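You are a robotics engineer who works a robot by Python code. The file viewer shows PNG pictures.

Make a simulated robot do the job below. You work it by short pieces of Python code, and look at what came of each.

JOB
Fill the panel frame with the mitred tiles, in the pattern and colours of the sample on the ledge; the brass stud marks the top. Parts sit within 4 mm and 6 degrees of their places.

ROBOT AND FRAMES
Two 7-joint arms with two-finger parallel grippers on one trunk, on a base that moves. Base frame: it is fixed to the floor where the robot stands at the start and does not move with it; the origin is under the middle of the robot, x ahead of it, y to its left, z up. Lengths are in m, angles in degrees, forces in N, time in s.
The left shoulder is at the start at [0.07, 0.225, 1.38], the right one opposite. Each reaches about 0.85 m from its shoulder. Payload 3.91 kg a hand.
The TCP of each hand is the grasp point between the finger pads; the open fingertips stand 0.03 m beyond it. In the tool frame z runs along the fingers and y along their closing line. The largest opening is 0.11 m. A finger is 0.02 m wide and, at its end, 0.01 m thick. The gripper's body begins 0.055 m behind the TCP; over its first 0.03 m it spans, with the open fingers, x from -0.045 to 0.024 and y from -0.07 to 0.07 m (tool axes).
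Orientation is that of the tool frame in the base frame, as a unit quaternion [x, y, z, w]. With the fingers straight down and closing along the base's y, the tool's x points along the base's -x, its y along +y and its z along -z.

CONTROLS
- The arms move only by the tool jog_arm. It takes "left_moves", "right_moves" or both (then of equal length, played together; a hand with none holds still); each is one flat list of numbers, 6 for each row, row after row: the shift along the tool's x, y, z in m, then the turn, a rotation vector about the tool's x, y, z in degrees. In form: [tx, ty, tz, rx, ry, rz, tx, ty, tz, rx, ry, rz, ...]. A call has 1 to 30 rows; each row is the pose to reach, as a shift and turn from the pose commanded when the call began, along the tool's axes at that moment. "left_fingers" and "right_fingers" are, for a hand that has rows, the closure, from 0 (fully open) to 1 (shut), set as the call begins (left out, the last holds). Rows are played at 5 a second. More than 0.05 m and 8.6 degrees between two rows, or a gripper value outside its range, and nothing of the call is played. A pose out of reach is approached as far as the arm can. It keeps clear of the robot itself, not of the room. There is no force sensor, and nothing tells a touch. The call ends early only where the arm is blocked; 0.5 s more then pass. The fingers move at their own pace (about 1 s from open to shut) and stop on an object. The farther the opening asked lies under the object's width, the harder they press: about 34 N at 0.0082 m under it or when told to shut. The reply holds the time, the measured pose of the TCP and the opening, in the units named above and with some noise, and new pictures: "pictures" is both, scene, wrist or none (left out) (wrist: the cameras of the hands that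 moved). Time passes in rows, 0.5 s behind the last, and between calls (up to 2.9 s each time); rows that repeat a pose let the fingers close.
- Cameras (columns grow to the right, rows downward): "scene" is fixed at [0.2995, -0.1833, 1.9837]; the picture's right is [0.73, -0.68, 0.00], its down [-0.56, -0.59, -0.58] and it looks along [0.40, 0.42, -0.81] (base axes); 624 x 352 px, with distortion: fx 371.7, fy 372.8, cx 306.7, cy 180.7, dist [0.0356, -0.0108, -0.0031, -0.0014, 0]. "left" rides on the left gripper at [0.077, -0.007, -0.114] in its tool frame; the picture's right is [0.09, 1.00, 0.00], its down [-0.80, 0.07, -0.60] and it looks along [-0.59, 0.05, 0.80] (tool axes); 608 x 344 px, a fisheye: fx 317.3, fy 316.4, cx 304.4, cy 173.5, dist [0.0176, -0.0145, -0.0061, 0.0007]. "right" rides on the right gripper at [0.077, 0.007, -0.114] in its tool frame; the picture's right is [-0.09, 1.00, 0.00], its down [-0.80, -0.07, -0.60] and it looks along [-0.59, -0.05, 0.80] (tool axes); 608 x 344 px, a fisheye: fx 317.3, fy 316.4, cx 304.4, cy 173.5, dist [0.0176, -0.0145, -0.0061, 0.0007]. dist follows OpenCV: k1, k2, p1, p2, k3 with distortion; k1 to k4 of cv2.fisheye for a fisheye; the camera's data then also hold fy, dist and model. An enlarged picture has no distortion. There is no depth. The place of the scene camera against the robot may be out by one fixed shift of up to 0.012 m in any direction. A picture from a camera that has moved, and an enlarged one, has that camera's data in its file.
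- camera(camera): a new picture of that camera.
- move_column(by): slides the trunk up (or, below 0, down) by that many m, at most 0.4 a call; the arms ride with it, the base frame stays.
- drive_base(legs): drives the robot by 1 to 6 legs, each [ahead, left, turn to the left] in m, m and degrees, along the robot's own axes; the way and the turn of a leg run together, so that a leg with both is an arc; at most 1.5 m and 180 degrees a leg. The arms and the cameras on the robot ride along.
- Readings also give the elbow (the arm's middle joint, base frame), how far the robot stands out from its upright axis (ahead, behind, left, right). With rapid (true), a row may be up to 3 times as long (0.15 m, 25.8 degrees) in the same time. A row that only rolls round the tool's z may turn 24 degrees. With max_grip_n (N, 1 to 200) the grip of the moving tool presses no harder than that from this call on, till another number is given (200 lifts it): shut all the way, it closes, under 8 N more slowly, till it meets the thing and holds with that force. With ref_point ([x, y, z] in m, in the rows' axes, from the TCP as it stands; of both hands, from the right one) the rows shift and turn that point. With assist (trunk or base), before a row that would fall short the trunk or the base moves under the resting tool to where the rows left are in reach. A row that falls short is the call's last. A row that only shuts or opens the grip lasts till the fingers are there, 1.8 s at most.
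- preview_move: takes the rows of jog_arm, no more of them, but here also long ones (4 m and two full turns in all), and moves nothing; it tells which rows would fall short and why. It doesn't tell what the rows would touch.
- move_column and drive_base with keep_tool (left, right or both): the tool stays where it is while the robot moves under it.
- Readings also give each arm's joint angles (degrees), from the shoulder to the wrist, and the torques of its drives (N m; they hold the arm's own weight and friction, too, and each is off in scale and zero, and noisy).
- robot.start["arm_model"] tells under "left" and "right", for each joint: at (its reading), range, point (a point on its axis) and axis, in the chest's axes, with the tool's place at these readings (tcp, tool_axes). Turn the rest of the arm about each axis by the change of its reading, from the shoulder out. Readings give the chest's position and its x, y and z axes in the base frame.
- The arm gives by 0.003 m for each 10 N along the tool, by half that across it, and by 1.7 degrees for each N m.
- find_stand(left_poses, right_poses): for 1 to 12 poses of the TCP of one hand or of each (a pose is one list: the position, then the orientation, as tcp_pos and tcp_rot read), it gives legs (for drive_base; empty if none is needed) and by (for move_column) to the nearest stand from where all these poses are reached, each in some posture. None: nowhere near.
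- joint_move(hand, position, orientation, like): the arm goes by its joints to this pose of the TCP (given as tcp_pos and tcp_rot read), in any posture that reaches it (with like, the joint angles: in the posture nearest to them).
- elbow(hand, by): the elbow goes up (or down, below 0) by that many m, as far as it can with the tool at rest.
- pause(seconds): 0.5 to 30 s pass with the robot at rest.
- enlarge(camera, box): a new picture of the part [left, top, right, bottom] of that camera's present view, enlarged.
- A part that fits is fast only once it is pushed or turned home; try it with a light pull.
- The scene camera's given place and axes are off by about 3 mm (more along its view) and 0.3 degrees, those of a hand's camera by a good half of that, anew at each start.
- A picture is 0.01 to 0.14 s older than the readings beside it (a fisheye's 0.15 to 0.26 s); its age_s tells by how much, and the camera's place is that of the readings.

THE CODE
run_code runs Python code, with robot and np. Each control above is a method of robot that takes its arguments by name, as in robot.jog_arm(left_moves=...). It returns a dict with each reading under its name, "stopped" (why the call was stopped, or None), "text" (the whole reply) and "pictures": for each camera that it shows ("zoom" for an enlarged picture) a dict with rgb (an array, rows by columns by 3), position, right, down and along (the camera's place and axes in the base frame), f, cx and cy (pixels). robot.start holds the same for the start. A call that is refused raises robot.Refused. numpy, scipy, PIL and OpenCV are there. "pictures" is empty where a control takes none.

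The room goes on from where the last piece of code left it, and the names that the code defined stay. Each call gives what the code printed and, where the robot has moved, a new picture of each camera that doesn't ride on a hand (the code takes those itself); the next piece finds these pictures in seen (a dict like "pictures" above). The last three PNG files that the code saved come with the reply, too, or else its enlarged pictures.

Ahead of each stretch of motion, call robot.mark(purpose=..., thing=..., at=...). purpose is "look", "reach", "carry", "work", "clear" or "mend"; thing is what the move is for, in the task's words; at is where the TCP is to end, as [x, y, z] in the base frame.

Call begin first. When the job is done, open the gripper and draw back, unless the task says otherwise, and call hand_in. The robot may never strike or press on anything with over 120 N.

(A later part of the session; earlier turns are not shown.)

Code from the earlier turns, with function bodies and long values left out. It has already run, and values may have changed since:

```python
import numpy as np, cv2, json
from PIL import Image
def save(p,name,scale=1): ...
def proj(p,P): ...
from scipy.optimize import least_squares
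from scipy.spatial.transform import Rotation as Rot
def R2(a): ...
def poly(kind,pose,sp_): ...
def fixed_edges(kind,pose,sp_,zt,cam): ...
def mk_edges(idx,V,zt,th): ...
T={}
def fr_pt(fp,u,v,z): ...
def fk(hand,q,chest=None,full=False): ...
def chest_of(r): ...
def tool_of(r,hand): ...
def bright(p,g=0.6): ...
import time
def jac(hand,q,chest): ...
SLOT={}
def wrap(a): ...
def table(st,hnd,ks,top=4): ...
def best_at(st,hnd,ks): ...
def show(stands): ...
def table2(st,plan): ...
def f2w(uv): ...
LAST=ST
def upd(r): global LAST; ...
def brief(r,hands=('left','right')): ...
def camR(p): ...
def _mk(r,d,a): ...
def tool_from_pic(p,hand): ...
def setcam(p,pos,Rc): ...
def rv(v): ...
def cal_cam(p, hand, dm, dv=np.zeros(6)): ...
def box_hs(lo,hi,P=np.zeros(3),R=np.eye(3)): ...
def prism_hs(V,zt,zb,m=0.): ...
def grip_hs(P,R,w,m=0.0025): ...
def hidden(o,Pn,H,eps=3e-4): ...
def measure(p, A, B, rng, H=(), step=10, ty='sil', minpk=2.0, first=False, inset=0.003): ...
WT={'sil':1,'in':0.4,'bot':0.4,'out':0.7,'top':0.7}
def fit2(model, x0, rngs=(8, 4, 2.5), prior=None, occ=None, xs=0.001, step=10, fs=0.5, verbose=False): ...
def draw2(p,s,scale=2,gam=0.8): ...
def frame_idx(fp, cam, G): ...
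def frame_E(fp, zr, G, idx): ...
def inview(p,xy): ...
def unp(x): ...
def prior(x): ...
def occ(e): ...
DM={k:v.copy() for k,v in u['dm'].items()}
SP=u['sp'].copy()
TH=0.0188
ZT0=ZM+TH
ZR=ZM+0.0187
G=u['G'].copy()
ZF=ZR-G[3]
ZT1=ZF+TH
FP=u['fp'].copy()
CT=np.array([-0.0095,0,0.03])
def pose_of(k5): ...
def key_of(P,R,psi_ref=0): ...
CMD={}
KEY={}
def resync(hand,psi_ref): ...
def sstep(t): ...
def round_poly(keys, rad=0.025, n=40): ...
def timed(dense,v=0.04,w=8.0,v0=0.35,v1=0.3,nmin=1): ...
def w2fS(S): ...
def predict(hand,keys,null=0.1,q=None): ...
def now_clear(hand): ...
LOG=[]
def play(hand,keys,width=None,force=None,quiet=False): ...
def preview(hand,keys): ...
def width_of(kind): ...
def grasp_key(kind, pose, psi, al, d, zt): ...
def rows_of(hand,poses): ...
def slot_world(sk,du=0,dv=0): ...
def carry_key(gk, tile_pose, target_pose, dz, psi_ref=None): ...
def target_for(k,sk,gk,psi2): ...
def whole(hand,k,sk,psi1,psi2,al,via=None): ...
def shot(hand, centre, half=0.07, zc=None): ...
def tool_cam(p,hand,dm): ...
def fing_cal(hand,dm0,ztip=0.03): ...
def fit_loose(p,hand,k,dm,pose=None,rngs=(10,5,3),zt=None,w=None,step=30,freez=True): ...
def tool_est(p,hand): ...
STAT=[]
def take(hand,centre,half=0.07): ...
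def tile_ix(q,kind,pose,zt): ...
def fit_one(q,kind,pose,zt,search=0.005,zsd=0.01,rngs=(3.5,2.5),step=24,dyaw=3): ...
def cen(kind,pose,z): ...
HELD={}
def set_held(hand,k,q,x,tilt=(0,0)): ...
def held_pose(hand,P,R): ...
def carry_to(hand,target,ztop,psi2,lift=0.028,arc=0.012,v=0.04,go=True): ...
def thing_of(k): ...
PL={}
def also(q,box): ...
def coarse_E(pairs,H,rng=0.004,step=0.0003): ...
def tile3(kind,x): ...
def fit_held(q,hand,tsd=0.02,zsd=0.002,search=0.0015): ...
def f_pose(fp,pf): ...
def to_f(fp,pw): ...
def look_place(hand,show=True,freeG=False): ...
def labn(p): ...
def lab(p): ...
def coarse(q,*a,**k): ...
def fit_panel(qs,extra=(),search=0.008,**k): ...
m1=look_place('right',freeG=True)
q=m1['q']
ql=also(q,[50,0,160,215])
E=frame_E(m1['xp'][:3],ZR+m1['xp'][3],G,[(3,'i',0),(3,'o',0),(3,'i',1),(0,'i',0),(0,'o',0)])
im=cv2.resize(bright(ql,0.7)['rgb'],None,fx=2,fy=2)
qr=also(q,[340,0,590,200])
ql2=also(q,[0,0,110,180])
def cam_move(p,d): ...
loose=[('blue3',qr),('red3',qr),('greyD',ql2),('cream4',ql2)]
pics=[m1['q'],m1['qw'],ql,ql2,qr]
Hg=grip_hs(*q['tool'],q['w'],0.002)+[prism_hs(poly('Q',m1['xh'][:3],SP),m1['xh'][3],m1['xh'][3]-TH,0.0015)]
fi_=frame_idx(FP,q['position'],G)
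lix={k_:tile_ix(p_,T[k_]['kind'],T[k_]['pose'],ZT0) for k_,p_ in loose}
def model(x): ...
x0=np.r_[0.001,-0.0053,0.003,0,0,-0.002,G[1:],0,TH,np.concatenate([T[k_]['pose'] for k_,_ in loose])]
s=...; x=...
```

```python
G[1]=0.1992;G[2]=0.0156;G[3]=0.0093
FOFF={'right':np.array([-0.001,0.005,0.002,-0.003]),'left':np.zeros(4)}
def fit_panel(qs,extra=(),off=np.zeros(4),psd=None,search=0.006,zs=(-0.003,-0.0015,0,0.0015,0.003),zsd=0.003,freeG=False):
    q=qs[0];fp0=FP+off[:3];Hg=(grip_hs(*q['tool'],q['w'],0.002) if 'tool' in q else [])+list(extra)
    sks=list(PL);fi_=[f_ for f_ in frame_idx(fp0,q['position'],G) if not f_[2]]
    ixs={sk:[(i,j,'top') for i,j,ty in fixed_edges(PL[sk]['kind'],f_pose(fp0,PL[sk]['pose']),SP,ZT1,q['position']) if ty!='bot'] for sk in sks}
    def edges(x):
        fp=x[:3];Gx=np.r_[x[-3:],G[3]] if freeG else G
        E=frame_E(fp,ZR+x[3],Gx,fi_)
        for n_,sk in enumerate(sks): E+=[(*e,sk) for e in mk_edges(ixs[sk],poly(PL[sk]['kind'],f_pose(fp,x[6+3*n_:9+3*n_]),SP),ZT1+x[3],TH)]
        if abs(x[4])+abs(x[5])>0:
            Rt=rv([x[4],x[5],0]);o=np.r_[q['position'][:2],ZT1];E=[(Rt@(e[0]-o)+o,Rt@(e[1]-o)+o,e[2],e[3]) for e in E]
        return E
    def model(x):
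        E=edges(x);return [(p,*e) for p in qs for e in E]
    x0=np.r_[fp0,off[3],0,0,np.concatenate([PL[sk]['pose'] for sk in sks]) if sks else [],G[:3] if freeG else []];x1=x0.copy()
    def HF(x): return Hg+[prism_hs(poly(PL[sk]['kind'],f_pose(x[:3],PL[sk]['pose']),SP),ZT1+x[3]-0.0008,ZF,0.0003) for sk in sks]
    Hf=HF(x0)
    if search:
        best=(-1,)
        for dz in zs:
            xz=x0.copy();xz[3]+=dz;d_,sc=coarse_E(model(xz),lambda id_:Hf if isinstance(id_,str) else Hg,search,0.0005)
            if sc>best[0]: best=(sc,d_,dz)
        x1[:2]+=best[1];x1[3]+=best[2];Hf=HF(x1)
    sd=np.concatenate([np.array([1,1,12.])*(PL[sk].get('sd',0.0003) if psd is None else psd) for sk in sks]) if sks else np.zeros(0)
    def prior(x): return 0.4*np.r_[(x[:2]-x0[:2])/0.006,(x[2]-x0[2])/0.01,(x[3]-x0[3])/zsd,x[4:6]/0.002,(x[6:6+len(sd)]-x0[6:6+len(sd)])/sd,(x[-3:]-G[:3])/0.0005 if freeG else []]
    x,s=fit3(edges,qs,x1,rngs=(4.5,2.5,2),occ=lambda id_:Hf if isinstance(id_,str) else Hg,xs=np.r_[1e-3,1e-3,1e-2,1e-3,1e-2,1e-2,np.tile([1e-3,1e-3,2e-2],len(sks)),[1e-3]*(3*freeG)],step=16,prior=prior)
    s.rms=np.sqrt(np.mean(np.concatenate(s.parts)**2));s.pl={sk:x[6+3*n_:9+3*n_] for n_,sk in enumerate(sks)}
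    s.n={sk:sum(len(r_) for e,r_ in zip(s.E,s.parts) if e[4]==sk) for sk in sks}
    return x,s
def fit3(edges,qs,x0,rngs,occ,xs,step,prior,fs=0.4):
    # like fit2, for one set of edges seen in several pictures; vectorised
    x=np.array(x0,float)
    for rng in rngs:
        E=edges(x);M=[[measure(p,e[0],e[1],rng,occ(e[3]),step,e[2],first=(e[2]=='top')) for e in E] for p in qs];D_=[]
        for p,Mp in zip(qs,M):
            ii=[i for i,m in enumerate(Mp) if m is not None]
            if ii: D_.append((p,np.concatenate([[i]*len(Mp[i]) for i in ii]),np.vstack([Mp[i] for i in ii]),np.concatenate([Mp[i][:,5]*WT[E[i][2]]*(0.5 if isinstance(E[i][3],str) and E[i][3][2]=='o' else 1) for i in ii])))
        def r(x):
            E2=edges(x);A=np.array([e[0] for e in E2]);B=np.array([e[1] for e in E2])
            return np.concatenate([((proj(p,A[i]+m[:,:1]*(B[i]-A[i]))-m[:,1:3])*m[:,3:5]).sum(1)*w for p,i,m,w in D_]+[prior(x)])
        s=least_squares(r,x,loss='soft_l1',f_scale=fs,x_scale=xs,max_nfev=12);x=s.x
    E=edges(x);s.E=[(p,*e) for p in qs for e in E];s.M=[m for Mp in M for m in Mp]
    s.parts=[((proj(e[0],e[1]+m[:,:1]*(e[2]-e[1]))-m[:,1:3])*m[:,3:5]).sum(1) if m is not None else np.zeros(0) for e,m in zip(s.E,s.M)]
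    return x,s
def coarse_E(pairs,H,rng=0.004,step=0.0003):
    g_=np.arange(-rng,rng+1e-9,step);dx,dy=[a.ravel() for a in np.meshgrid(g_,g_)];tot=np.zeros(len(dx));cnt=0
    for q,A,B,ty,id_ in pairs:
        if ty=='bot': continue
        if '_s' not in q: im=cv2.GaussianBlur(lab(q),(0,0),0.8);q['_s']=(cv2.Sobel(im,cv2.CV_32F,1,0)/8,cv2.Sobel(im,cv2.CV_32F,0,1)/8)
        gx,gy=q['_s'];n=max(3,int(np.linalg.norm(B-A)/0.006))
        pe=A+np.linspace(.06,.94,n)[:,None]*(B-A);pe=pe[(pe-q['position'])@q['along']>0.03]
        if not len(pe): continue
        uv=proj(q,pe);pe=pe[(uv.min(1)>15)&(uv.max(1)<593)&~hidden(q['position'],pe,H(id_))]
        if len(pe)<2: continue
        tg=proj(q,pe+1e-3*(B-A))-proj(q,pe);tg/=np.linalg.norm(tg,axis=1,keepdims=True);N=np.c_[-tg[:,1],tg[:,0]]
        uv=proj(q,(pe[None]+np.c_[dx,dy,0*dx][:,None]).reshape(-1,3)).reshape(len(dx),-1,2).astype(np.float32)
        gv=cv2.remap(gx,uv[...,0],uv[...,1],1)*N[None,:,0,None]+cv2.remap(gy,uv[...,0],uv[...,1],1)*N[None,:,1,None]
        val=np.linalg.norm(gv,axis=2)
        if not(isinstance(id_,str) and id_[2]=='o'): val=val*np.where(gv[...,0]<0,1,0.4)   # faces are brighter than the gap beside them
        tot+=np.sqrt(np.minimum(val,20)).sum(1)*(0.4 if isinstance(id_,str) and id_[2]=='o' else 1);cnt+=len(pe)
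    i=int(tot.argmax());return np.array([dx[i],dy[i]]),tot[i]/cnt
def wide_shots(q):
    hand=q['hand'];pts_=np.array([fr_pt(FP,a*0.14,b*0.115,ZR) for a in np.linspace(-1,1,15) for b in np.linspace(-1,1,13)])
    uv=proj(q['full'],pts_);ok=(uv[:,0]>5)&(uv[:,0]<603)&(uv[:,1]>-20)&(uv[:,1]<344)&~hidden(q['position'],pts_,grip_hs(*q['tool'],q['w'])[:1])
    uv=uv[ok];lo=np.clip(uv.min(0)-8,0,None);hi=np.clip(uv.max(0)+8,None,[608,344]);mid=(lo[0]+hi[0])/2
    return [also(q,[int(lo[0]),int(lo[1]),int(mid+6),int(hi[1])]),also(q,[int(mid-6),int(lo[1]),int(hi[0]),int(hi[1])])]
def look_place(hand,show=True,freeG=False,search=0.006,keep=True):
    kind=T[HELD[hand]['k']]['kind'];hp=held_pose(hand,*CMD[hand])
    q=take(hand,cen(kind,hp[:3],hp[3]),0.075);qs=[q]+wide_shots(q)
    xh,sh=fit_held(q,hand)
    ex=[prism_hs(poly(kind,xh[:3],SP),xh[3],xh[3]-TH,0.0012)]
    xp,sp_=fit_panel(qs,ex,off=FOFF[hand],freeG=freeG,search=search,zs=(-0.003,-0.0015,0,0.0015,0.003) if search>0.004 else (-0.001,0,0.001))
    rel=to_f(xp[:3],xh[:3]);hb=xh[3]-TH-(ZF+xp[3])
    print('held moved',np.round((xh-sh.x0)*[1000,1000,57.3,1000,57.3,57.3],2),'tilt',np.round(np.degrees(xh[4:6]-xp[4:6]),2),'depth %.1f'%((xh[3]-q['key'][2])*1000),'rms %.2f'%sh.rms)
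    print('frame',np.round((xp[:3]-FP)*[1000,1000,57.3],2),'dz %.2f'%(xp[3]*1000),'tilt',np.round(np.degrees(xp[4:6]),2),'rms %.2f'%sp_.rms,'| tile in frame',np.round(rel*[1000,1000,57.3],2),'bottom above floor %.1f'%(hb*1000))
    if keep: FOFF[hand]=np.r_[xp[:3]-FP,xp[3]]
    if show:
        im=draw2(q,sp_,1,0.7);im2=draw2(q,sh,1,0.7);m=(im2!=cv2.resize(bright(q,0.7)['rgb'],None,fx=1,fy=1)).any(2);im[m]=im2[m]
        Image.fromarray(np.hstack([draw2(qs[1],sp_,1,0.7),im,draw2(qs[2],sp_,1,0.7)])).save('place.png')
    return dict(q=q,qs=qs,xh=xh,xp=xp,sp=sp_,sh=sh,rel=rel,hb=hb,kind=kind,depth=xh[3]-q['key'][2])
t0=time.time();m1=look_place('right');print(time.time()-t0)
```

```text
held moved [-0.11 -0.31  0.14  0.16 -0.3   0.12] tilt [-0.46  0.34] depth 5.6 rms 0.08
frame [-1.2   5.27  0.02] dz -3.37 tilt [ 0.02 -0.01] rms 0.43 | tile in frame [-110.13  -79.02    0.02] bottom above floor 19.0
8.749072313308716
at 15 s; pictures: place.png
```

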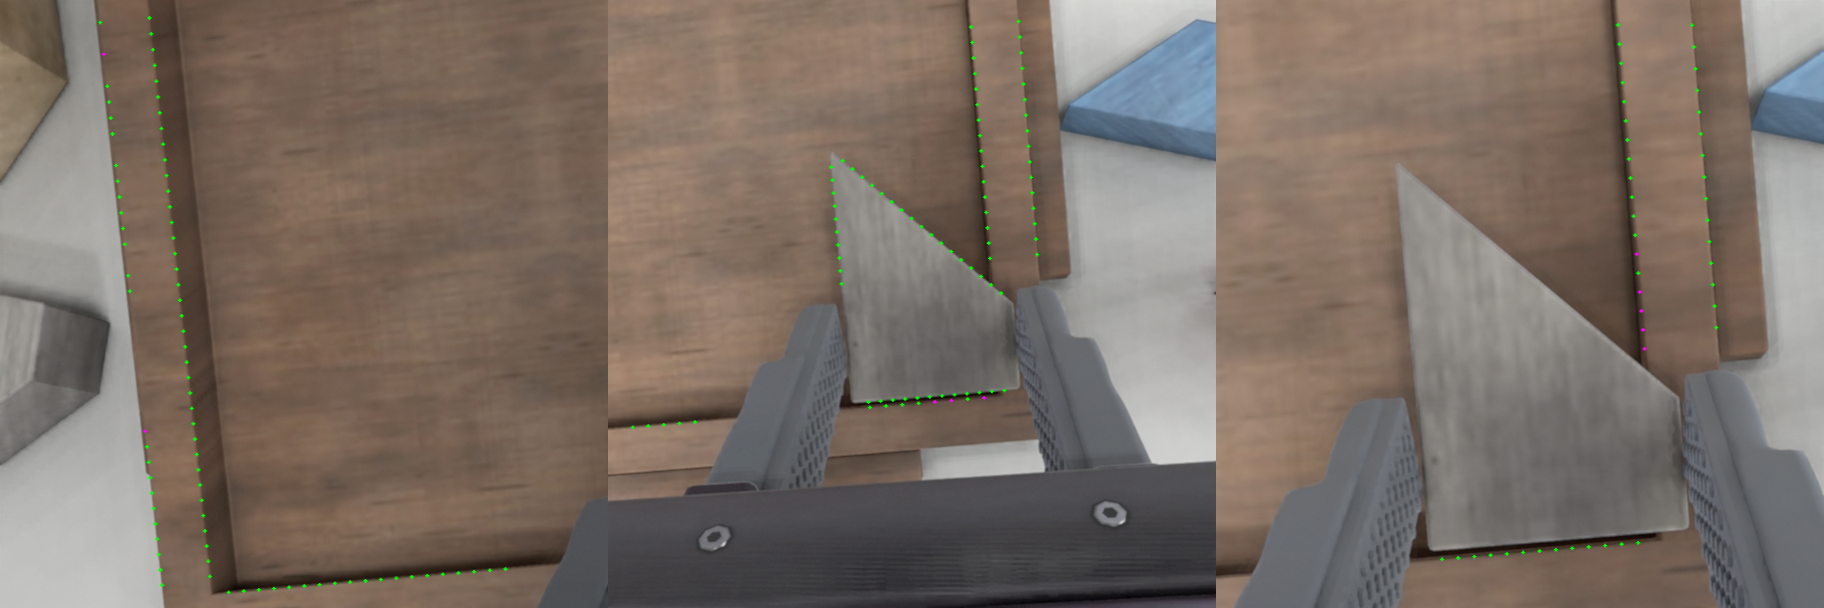

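```python
def key_for(hand,m,tf,hb):
    tw=f_pose(m['xp'][:3],np.array(tf,float));xh=m['xh']
    if abs(wrap(np.degrees(tw[2]-xh[2])))>90: tw[2]+=np.pi
    k_=carry_key(m['q']['cmd'],xh[:3],tw,hb-m['hb']);return k_
def nudge(hand,m,steps,v=0.008,nmin=1):
    # steps: list of (pose in frame, bottom height)
    ks_=[KEY[hand]]+[key_for(hand,m,tf,hb) for tf,hb in steps]
    keys=timed(round_poly(ks_,rad=0.002),v=v,v0=0.6,v1=0.5,nmin=nmin)
    return play(hand,keys)
def wall_pose(sk,gu,gv):
    p=SLOT[sk]['pose'].copy()
    if sk[0] in(1,4): p[1]=np.sign(p[1])*(G[1]/2-SP[0]/2-gv)
    if sk[1] in(1,5): p[0]=np.sign(p[0])*(G[0]/2-SP[3]/2-gu)
    return p
tf=wall_pose((4,5),0.0017,0.0017);print(tf)
nudge('right',m1,[(tf,0.015),(tf,0.004)])
m2=look_place('right',search=0.003)
```

```text
[-0.1107 -0.0736  0.    ]
t 16.3 right rows 3 err mm [-0.9 -3.   0.1] deg [-0.06 -0.15] w 0.0485 q [81.0, -20.1, -110.0, 75.7, -76.7, -39.0, 9.1] clear [0.206 0.402 0.063] chest z 1.3299
held moved [-0.05 -0.21  0.1   0.34 -0.54  0.43] tilt [-0.94  0.43] depth 5.8 rms 0.09
frame [0.15 4.25 0.1 ] dz -2.85 tilt [0.35 0.2 ] rms 0.74 | tile in frame [-111.89  -72.15   -0.11] bottom above floor 3.7
at 16 s; pictures: scene, place.png
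```

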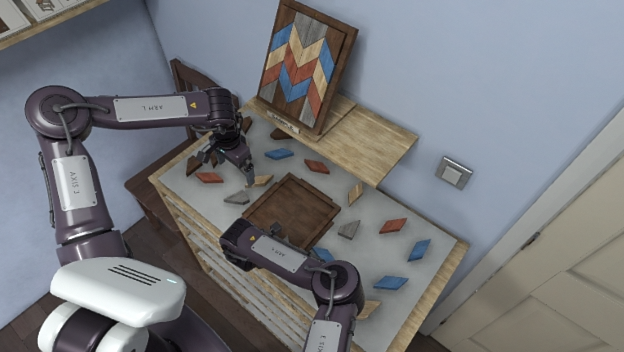

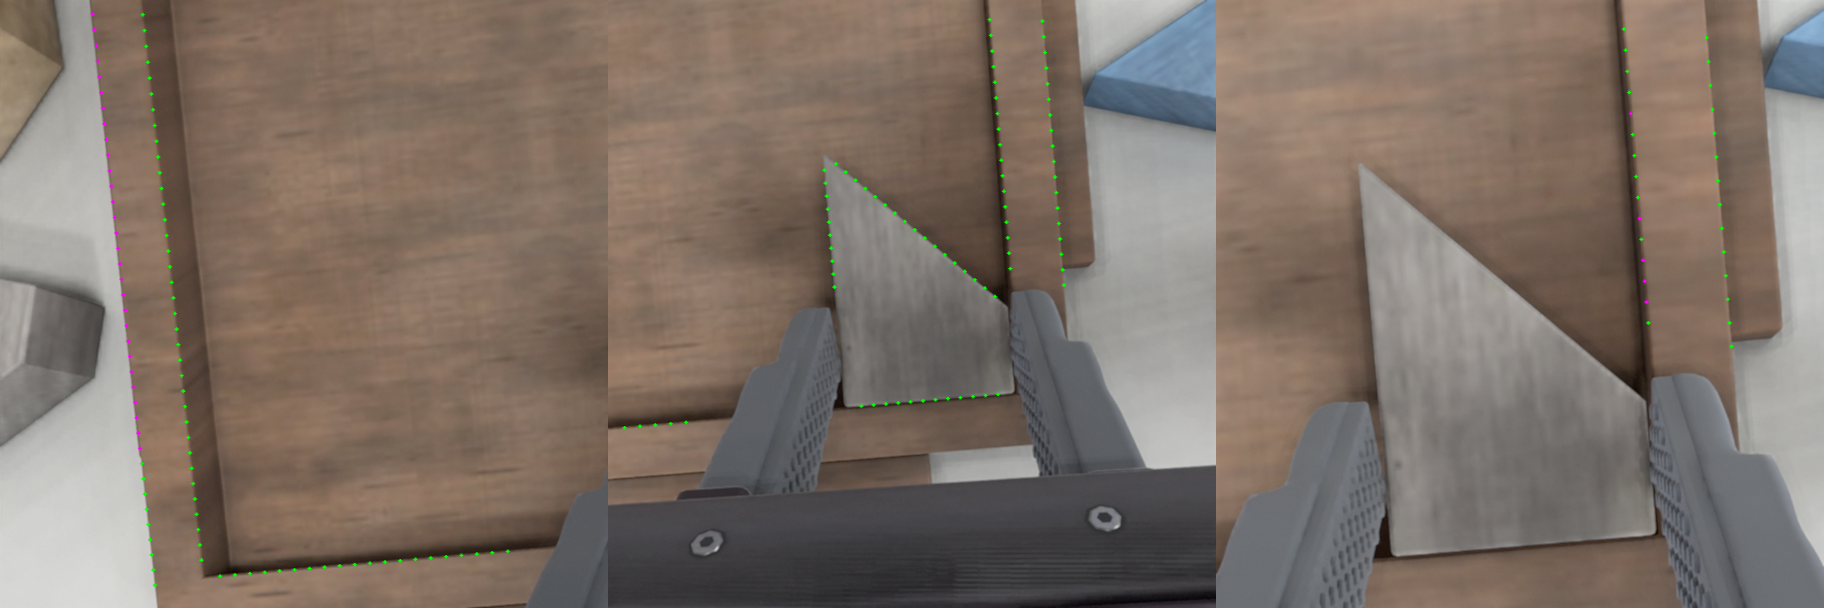

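```python
_frame_E=frame_E
def frame_E(fp,zr,G,idx):
    E=[]
    for A,B,ty,id_ in _frame_E(fp,zr,G,idx):
        if id_[2]=='o':   # only the ends, clear of the cleats
            L=np.linalg.norm(B-A);d=(B-A)/L;a=0.04 if id_[1] in '02' else 0.05
            E+=[(A,A+d*a,ty,id_),(B-d*a,B,ty,id_)]
        else: E.append((A,B,ty,id_))
    return E
old=m2
m2=look_place('right',search=0.003)
print(old['q']['raw']['position'],m2['q']['raw']['position'],old['q']['raw']['age_s'])
r=robot.camera(camera='right');print({k:v for k,v in r.items() if k!='pictures'})
d=np.abs(old['q']['rgb'].astype(int)-m2['q']['rgb']).sum(2);print(old['q']['cx'],m2['q']['cx'],old['q']['cy'],m2['q']['cy'],old['q']['f'],m2['q']['f'])
Image.fromarray(np.clip(d*3,0,255).astype(np.uint8)).save('a.png')
```

```text
held moved [-0.05 -0.21  0.1   0.37 -0.56  0.48] tilt [-0.63  0.48] depth 5.9 rms 0.09
frame [0.15 4.46 0.11] dz -1.98 tilt [0.04 0.19] rms 0.35 | tile in frame [-111.92  -72.33   -0.13] bottom above floor 2.8
[0.5611 0.2282 1.0964] [0.5611 0.2282 1.0964] 0.215
{'stopped': None, 'text': 'taken', 'taken': ''}
317.4 317.4 407.6 407.6 570.1 570.1
at 16 s; pictures: place.png, a.png
```

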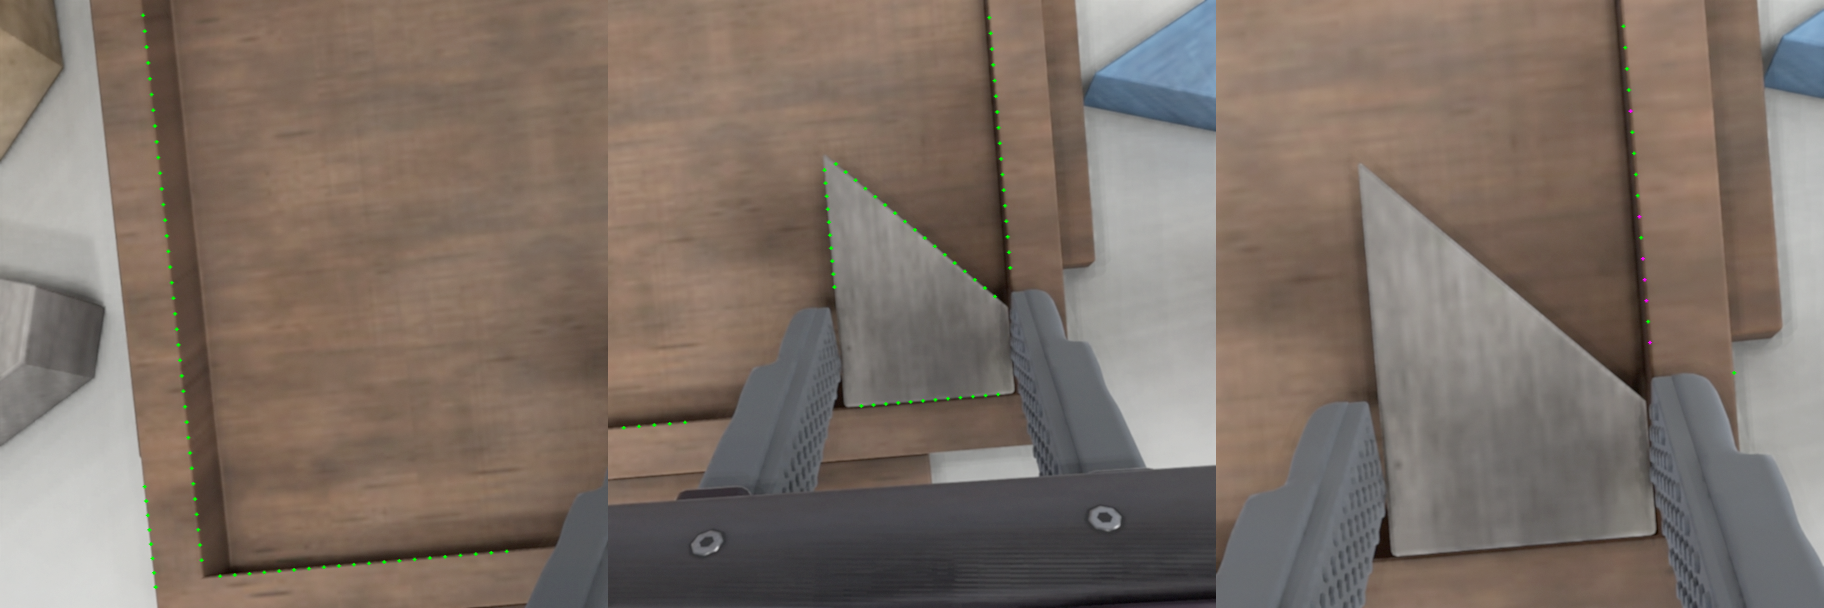

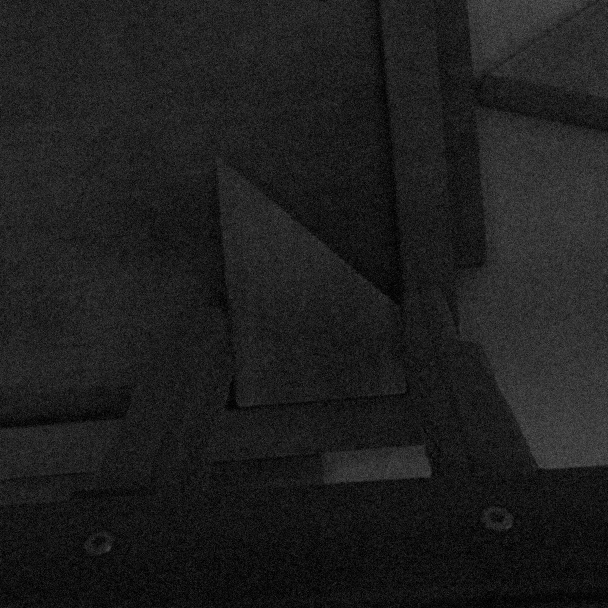

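```python
r=upd(robot.pause(seconds=0.5));print(r['t'],(key_of(*tool_of(r,'right'),7)-KEY['right'])*[1000,1000,1000,1,1],r['right_joint angles'])
m2=look_place('right',search=0.003,show=False)
for s_ in STAT: print(s_[0],(s_[2]-s_[1])*[1000,1000,1000,1,1],(s_[3]-s_[1])*[1000,1000,1000,1,1])
```

```text
16.8 [-1.2414 -2.7662  0.0263 -0.0607 -0.1504] [81.0, -20.1, -110.1, 75.7, -76.7, -38.9, 9.1]
held moved [ 0.01 -0.16  0.09  0.21 -0.51  0.41] tilt [-0.6   0.37] depth 5.7 rms 0.09
frame [0.7  3.93 0.04] dz -1.69 tilt [0.04 0.23] rms 0.34 | tile in frame [-112.25  -71.83   -0.05] bottom above floor 2.4
right [ 0.8296 -2.0311  0.1611 -0.2343  0.058 ] [-0.2389 -0.4903  0.1613 -0.2609 -0.0922]
right [ 0.6666 -3.0823  2.4485 -0.2191  0.1184] [ 0.4276 -1.7065  2.2783 -0.1619  0.1457]
right [ 1.5662 -2.7932  0.4228 -0.0921 -0.017 ] [-0.1807 -1.4097 -0.7609 -0.1152 -0.157 ]
right [ 1.5662 -2.7932  0.4228 -0.0921 -0.017 ] [-0.1807 -1.4097 -0.7609 -0.1152 -0.157 ]
right [ 1.5662 -2.7932  0.4228 -0.0921 -0.017 ] [-0.1807 -1.4097 -0.7609 -0.1152 -0.157 ]
right [ 1.5662 -2.7932  0.4228 -0.0921 -0.017 ] [-0.1807 -1.4097 -0.7609 -0.1152 -0.157 ]
right [-0.4928 -1.8377  1.3282 -0.1314  0.0251] [-0.9414 -2.9662  0.1263 -0.0607 -0.1504]
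right [-0.4928 -1.8377  1.3282 -0.1314  0.0251] [-0.9414 -2.9662  0.1263 -0.0607 -0.1504]
right [-0.7594 -1.5965  1.1277 -0.0999  0.0352] [-1.2414 -2.7662  0.0263 -0.0607 -0.1504]
at 17 s; pictures: scene, 117_zoom.png, 118_zoom.png, 119_zoom.png
```

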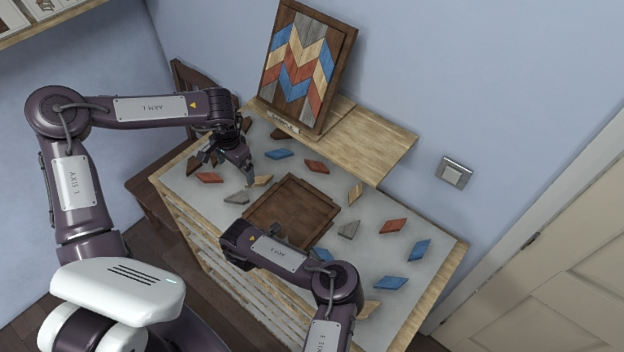

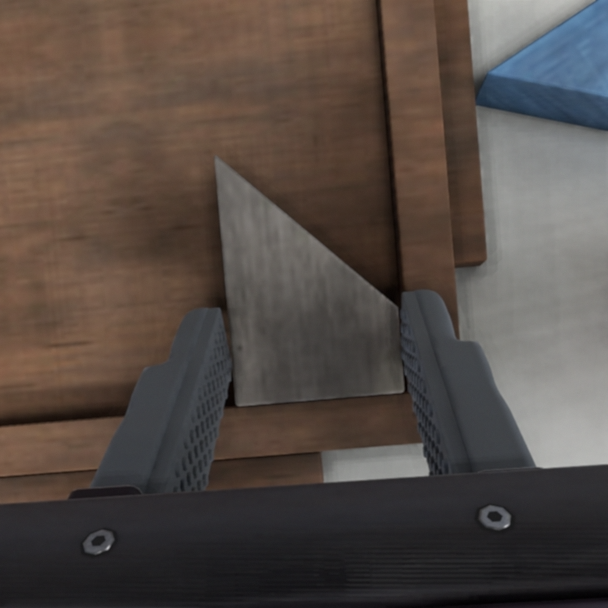

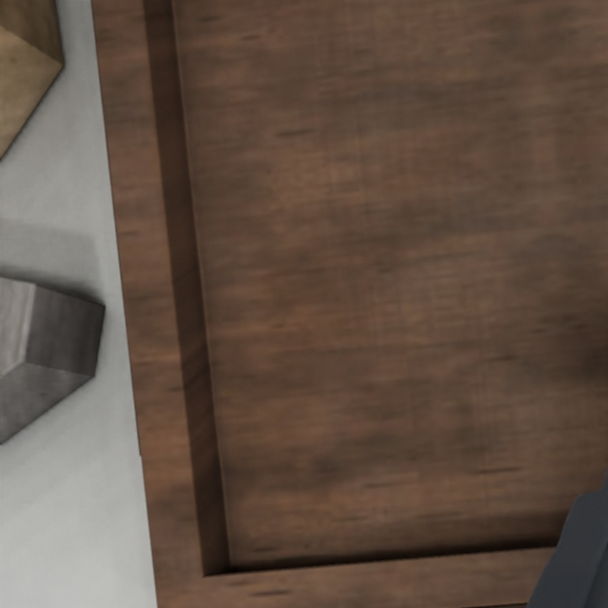

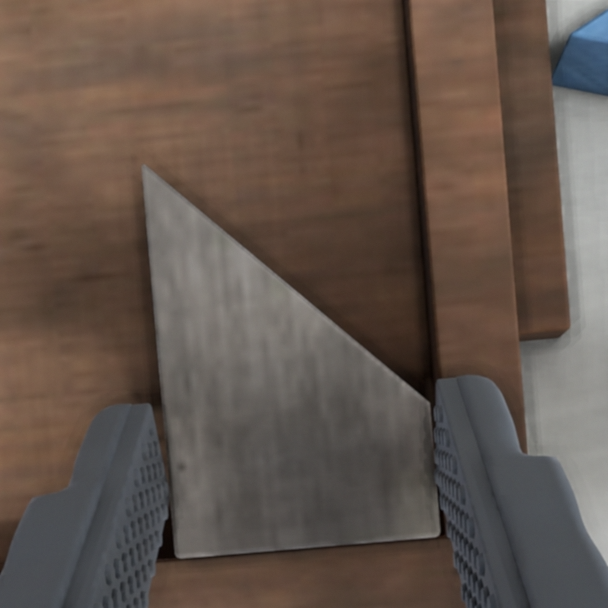

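```python
def nudge(hand,m,steps,v=0.008,nmin=1):
    ks_=[KEY[hand]]+[key_for(hand,m,tf,hb) for tf,hb in steps]
    keys=timed(round_poly(ks_,rad=0.002),v=v,v0=0.6,v1=0.5,nmin=nmin)
    prev=keys[-2] if len(keys)>1 else KEY[hand]
    keys=np.vstack([keys[:-1],keys[-1]+(prev-keys[-1])*0.04,keys[-1]])   # soft landing
    return play(hand,keys)
tf=wall_pose((4,5),0.0006,0.0006);print(tf)
nudge('right',m2,[(tf,0.0005)])
m3=look_place('right',search=0.003)
```

```text
[-0.1118 -0.0747  0.    ]
t 17.3 right rows 2 err mm [-0.3  0.5  1.8] deg [-0.05 -0.03] w 0.0485 q [81.0, -19.7, -110.2, 76.1, -76.3, -39.1, 9.0] clear [0.205 0.401 0.062] chest z 1.3305
held moved [-0.03 -0.18  0.09  0.35 -0.42  0.41] tilt [-0.21  0.38] depth 5.8 rms 0.07
frame [ 1.23  1.56 -0.04] dz -3.06 tilt [0.05 0.16] rms 0.24 | tile in frame [-111.91  -72.47    0.02] bottom above floor 2.0
at 17 s; pictures: scene, place.png
```

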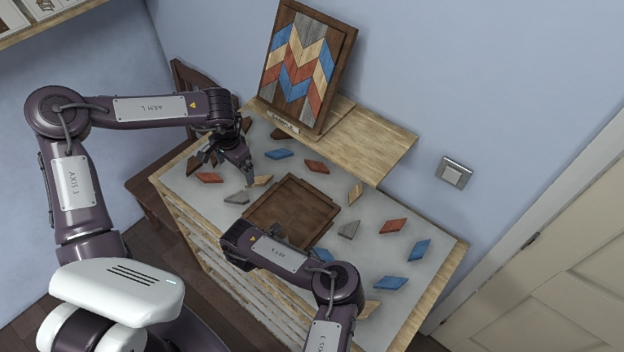

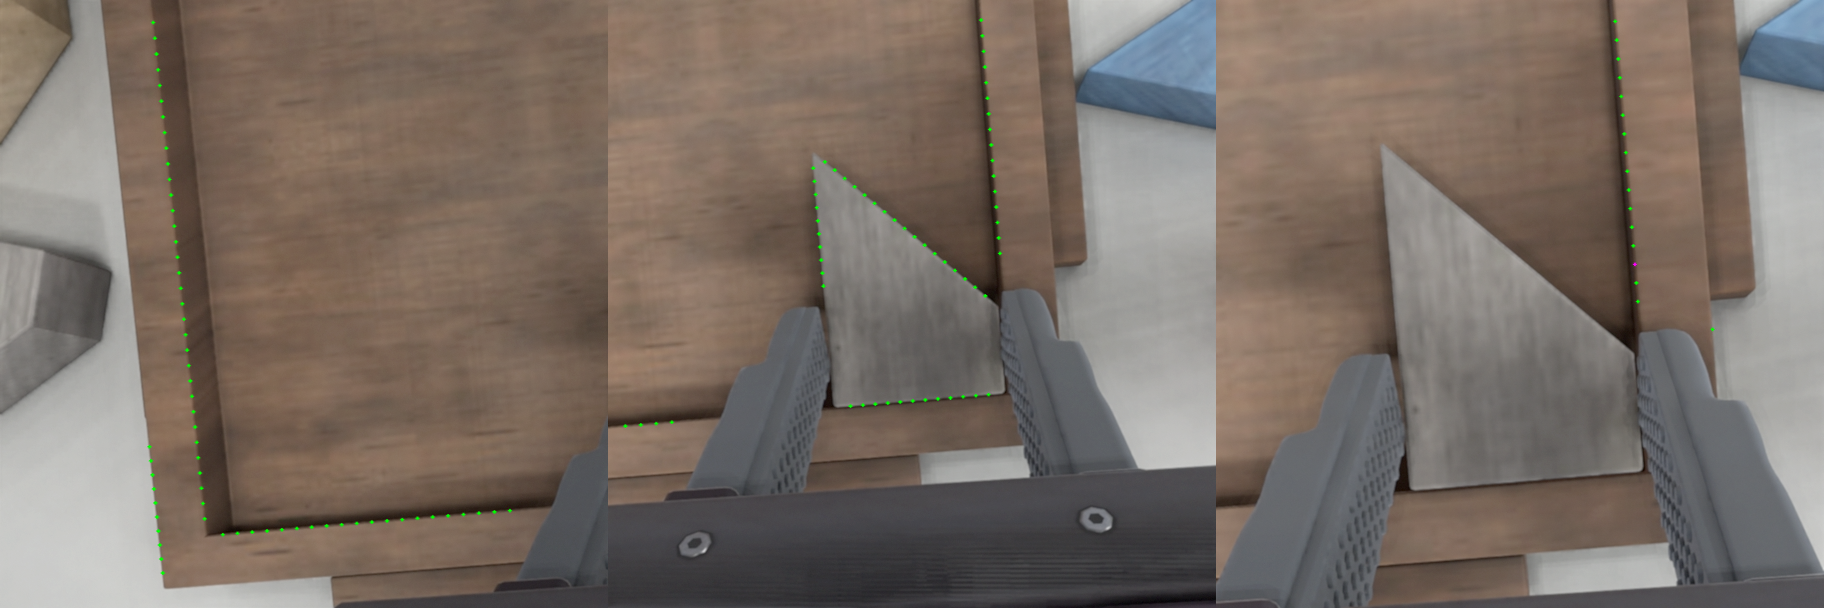

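```python
for h_,k_,r in LOG:
    P,R=fk(h_,r[h_+'_joint angles'],chest_of(r));kf=key_of(P,R,k_[3]);kr=key_of(*tool_of(r,h_),k_[3])
    print(r['t'],k_.round(4),'fk',((kf-k_)*[1000,1000,1000,1,1]).round(1),'read',((kr-k_)*[1000,1000,1000,1,1]).round(1),r[h_+'_joint torques'],r['chest position'],r['robot x, y, heading'])
print((STAT[-1][2]-STAT[-1][1])*[1000,1000,1000,1,1])
print(LAST['text'])
```

```text
10.1 [ 0.7521  0.0485  0.9461 -8.881  35.    ] fk [-5.2 -2.6  1.1 -0.2  0.1] read [-0.2 -0.5  0.2 -0.3 -0.1] [19.95, 0.64, 5.4, 0.46, 0.19, -0.47, 0.1] [0.1614, 0.0222, 1.3262] [0.1559, 0.0191, 7.4]
11.2 [ 0.7535  0.0506  0.9157 -8.8743 35.0171] fk [-4.2 -3.8  1.9 -0.3  0.2] read [-0.1 -2.8  0.5 -0.3 -0.1] [19.87, 0.17, 5.25, 0.73, 0.3, -0.53, 0.14] [0.1614, 0.022, 1.3262] [0.1559, 0.0191, 7.4]
13.0 [ 0.7535  0.0506  0.9157 -8.8743 35.0171] fk [-3.7 -3.3  3.  -0.2  0.3] read [ 0.4 -1.7  2.3 -0.2  0.1] [17.94, 0.51, 4.94, 0.67, 0.35, -0.25, 0.07] [0.161, 0.0219, 1.3262] [0.1559, 0.019, 7.4]
15.2 [ 0.5743  0.2326  0.9418  7.2646 35.0171] fk [-5.5 -3.5  2.1 -0.2  0.2] read [-0.2 -1.4 -0.8 -0.1 -0.2] [14.61, -0.11, 4.97, 0.09, -0.23, -0.51, 0.13] [0.1602, 0.0232, 1.3295] [0.1559, 0.019, 7.4]
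16.3 [ 0.573   0.2379  0.9268  7.2443 35.0171] fk [-4.7 -3.6  2.3 -0.2  0.2] read [-0.9 -3.   0.1 -0.1 -0.2] [14.17, -2.96, 4.8, 0.03, -0.23, -0.52, 0.11] [0.1606, 0.0228, 1.3299] [0.1559, 0.019, 7.4]
17.3 [ 0.5739  0.2351  0.925   7.2977 35.0171] fk [-4.8 -1.7  3.7 -0.1  0.2] read [-0.3  0.5  1.8 -0.  -0. ] [13.59, 0.46, 3.76, 0.15, -0.74, -0.12, 0.02] [0.1604, 0.0234, 1.3305] [0.1559, 0.0191, 7.5]
[-0.5081  0.2603  2.6575 -0.2275  0.0872]
t: 17.3
left_tcp_pos: [0.5896, 0.4351, 1.1535]
left_tcp_rot: [-0.065, 0.998, -0.002, -0.001]
left_grip_width: 0.1097
left_joint angles: [-34.5, 134.1, 26.4, 100.4, -66.2, 31.2, 130.5]
left_joint torques: [14.47, 7.49, 7.02, -4.14, 0.1, 0.04, -0.08]
left_elbow: [0.3021, 0.4797, 1.4975]
right_tcp_pos: [0.5643, 0.2344, 0.9568]
right_tcp_rot: [0.952, 0.06, 0.3, -0.02]
right_grip_width: 0.0485
right_joint angles: [81.0, -19.7, -110.2, 76.1, -76.3, -39.1, 9.0]
right_joint torques: [13.59, 0.46, 3.76, 0.15, -0.74, -0.12, 0.02]
right_elbow: [0.5072, -0.0416, 1.2786]
right joints allow a turn about the tool's z of: [330.0, -10.0]
trunk travel left (down, up): [-0.825, 0.115]
robot x, y, heading: [0.1559, 0.0191, 7.5]
stands out: [0.537, 0.265, 0.518, 0.292]
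chest position: [0.1604, 0.0234, 1.3305]
chest axes: [[0.9913, 0.1314, -0.0034], [-0.1314, 0.9913, -0.0025], [0.003, 0.0029, 1.0]]
at 17 s; pictures: none, as the robot has not moved
```

```python
r=upd(robot.pause(seconds=1.5));print(r['t'],(key_of(*tool_of(r,'right'),7)-KEY['right'])*[1000,1000,1000,1,1],r['right_joint angles'],r['right_joint torques'])
m3=look_place('right',search=0.003);print((STAT[-1][2]-STAT[-1][1])*[1000,1000,1000,1,1])
Lf=robot.camera(camera='left')['pictures']['left'];print(proj(Lf,KEY['right'][:3]))
```

```text
18.8 [-0.0692  0.3239  1.8197  0.0615 -0.0296] [81.0, -19.6, -110.2, 76.1, -76.2, -39.1, 8.9] [13.42, -0.31, 3.86, -0.11, -0.66, -0.11, 0.09]
held moved [-0.04 -0.17  0.09  0.28 -0.5   0.31] tilt [-0.32  0.23] depth 5.8 rms 0.09
frame [ 1.02  2.05 -0.01] dz -3.05 tilt [0.05 0.21] rms 0.25 | tile in frame [-111.81  -72.89    0.07] bottom above floor 1.9
[-0.3937  0.0214  2.6564 -0.1815  0.0924]
[[133.4354   5.2797]]
at 19 s; pictures: scene, place.png
```

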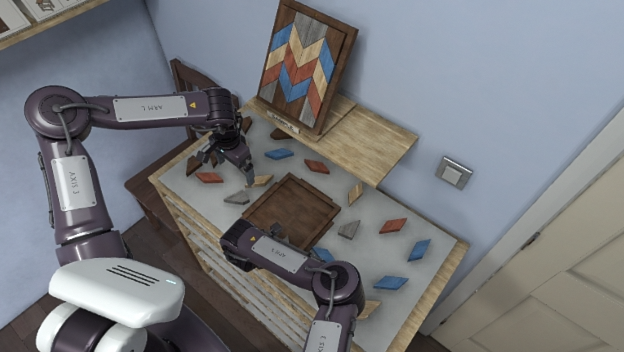

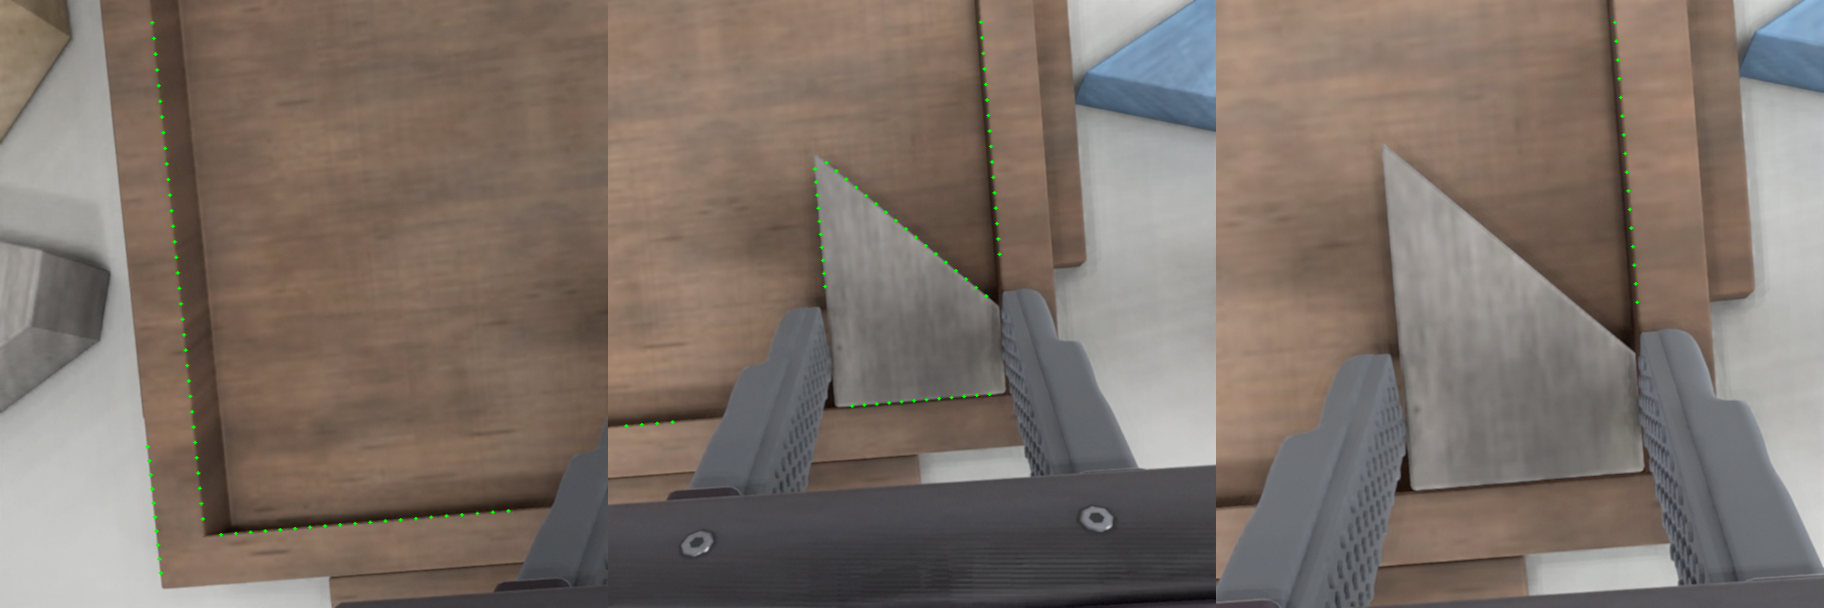

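```python
def force_from(hand,ra,rb):
    P,R,pts,J=jac(hand,rb[hand+'_joint angles'],chest_of(rb));C=P+R@CT
    P,R,pts,axs=fk(hand,rb[hand+'_joint angles'],chest_of(rb),True);Jc=np.cross(axs,C-pts)
    dt=np.array(rb[hand+'_joint torques'])-ra[hand+'_joint torques'];w=1/np.array([.7,.7,.4,.4,.12,.12,.12])
    F=np.linalg.lstsq(-Jc*w[:,None],dt*w,rcond=None)[0];return F,dt+Jc@F,Jc
print(*force_from('right',LOG[4][2],LAST),sep='\n')
print(*force_from('right',LOG[3][2],LOG[4][2])[:2],sep='\n')
print(*force_from('right',LOG[1][2],LOG[2][2])[:2],sep='\n')
q=m3['q'];zz=also(q,[230,90,400,200]);save(bright(zz,0.7),'a.png',2)
```

```text
[-0.5803  1.9878  2.8965]
[ 0.193   1.4866  0.4082  0.1173  0.0312  0.0604 -0.0004]
[[ 0.3984  0.0533  0.3688]
 [ 0.4295 -0.374  -0.0589]
 [-0.1202  0.3071  0.2307]
 [-0.3734  0.0543 -0.0233]
 [-0.0624  0.243  -0.0201]
 [-0.1774 -0.056  -0.1178]
 [-0.0012  0.0095  0.    ]]
[ 0.9304 -0.0641 -0.8551]
[-0.388  -2.374  -0.4991 -0.3894 -0.0561 -0.0708 -0.0217]
[-0.446  -0.3633  2.9178]
[-0.6052  0.3487  0.3455 -0.0459 -0.0047 -0.009  -0.0741]
at 19 s; pictures: a.png
```

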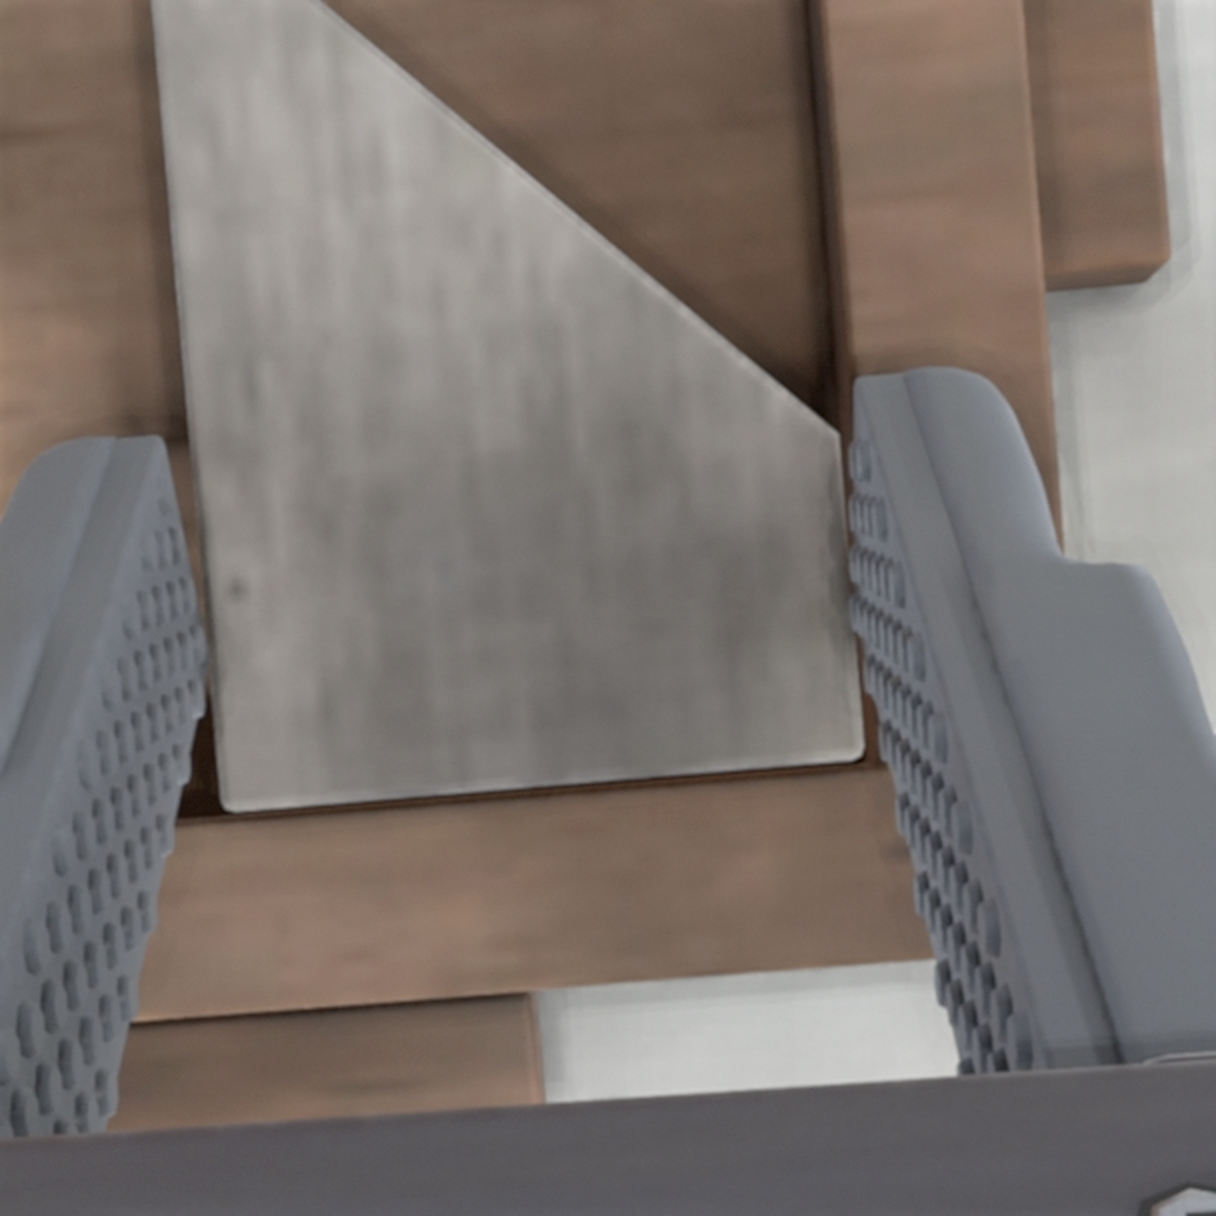

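```python
vdir=np.r_[R2(FP[2])[:,1],0,0,0];udir=np.r_[R2(FP[2])[:,0],0,0,0];zdir=np.array([0,0,1.,0,0])
k1=KEY['right']-0.001*vdir+0.0016*zdir
play('right',[k1+(KEY['right']-k1)*0.04,k1])
print(force_from('right',LOG[4][2],LAST)[0])
m4=look_place('right',search=0.003)
```

```text
t 19.3 right rows 2 err mm [-1.   0.   1.4] deg [-0.05 -0.14] w 0.0485 q [81.1, -19.4, -110.1, 76.6, -76.6, -39.1, 9.2] clear [0.205 0.401 0.064] chest z 1.3305
[ 0.2249  2.1847 -1.014 ]
held moved [-0.06 -0.2   0.1   0.34 -0.47  0.5 ] tilt [-0.33  0.42] depth 5.8 rms 0.10
frame [ 1.15  2.14 -0.01] dz -1.53 tilt [0.04 0.31] rms 0.21 | tile in frame [-111.97  -74.      0.05] bottom above floor 2.1
at 19 s; pictures: scene, place.png
```

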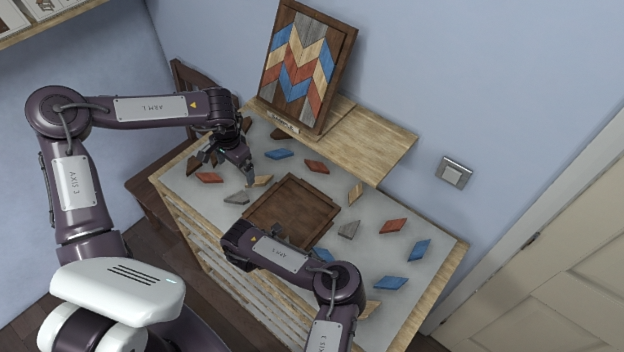

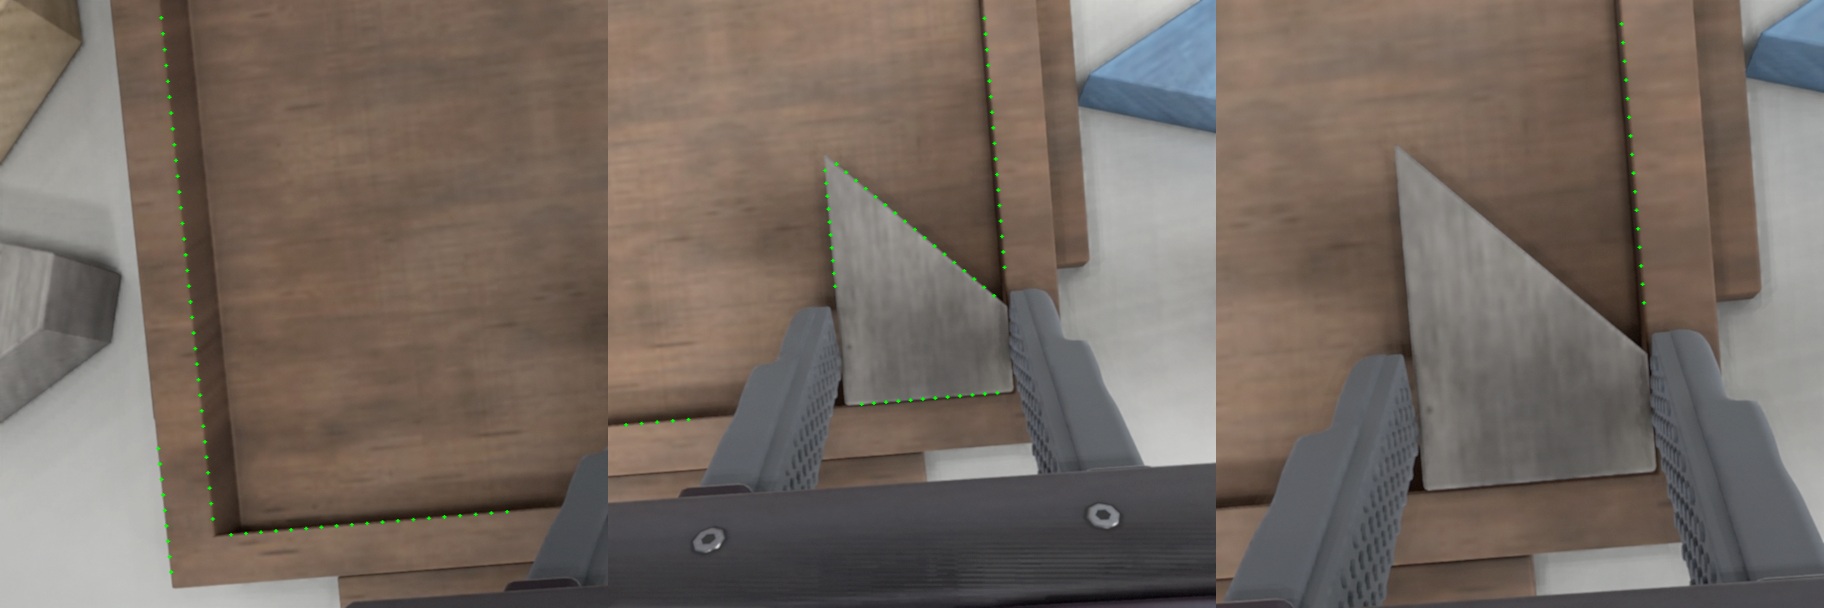

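```python
k1=KEY['right']-0.0016*vdir
play('right',[k1+(KEY['right']-k1)*0.04,k1])
print(force_from('right',LOG[4][2],LAST)[0],LAST['right_joint torques'])
m5=look_place('right',search=0.003)
zz=also(m5['q'],[230,90,400,200]);save(bright(zz,0.7),'a.png',2)
```

```text
t 19.8 right rows 2 err mm [-0.8 -0.9  0.6] deg [-0.05 -0.14] w 0.0485 q [81.2, -19.0, -110.1, 77.1, -76.5, -39.2, 9.3] clear [0.205 0.401 0.063] chest z 1.33
[ 0.3225  3.7745 -1.8957] [14.95, -0.29, 4.55, -0.05, -1.13, -0.38, 0.11]
held moved [-0.07 -0.2   0.11  0.41 -0.49  0.4 ] tilt [-0.32  0.4 ] depth 5.9 rms 0.07
frame [0.9  1.6  0.05] dz -1.23 tilt [0.05 0.24] rms 0.26 | tile in frame [-111.74  -74.98   -0.01] bottom above floor 1.8
at 20 s; pictures: scene, place.png, a.png
```

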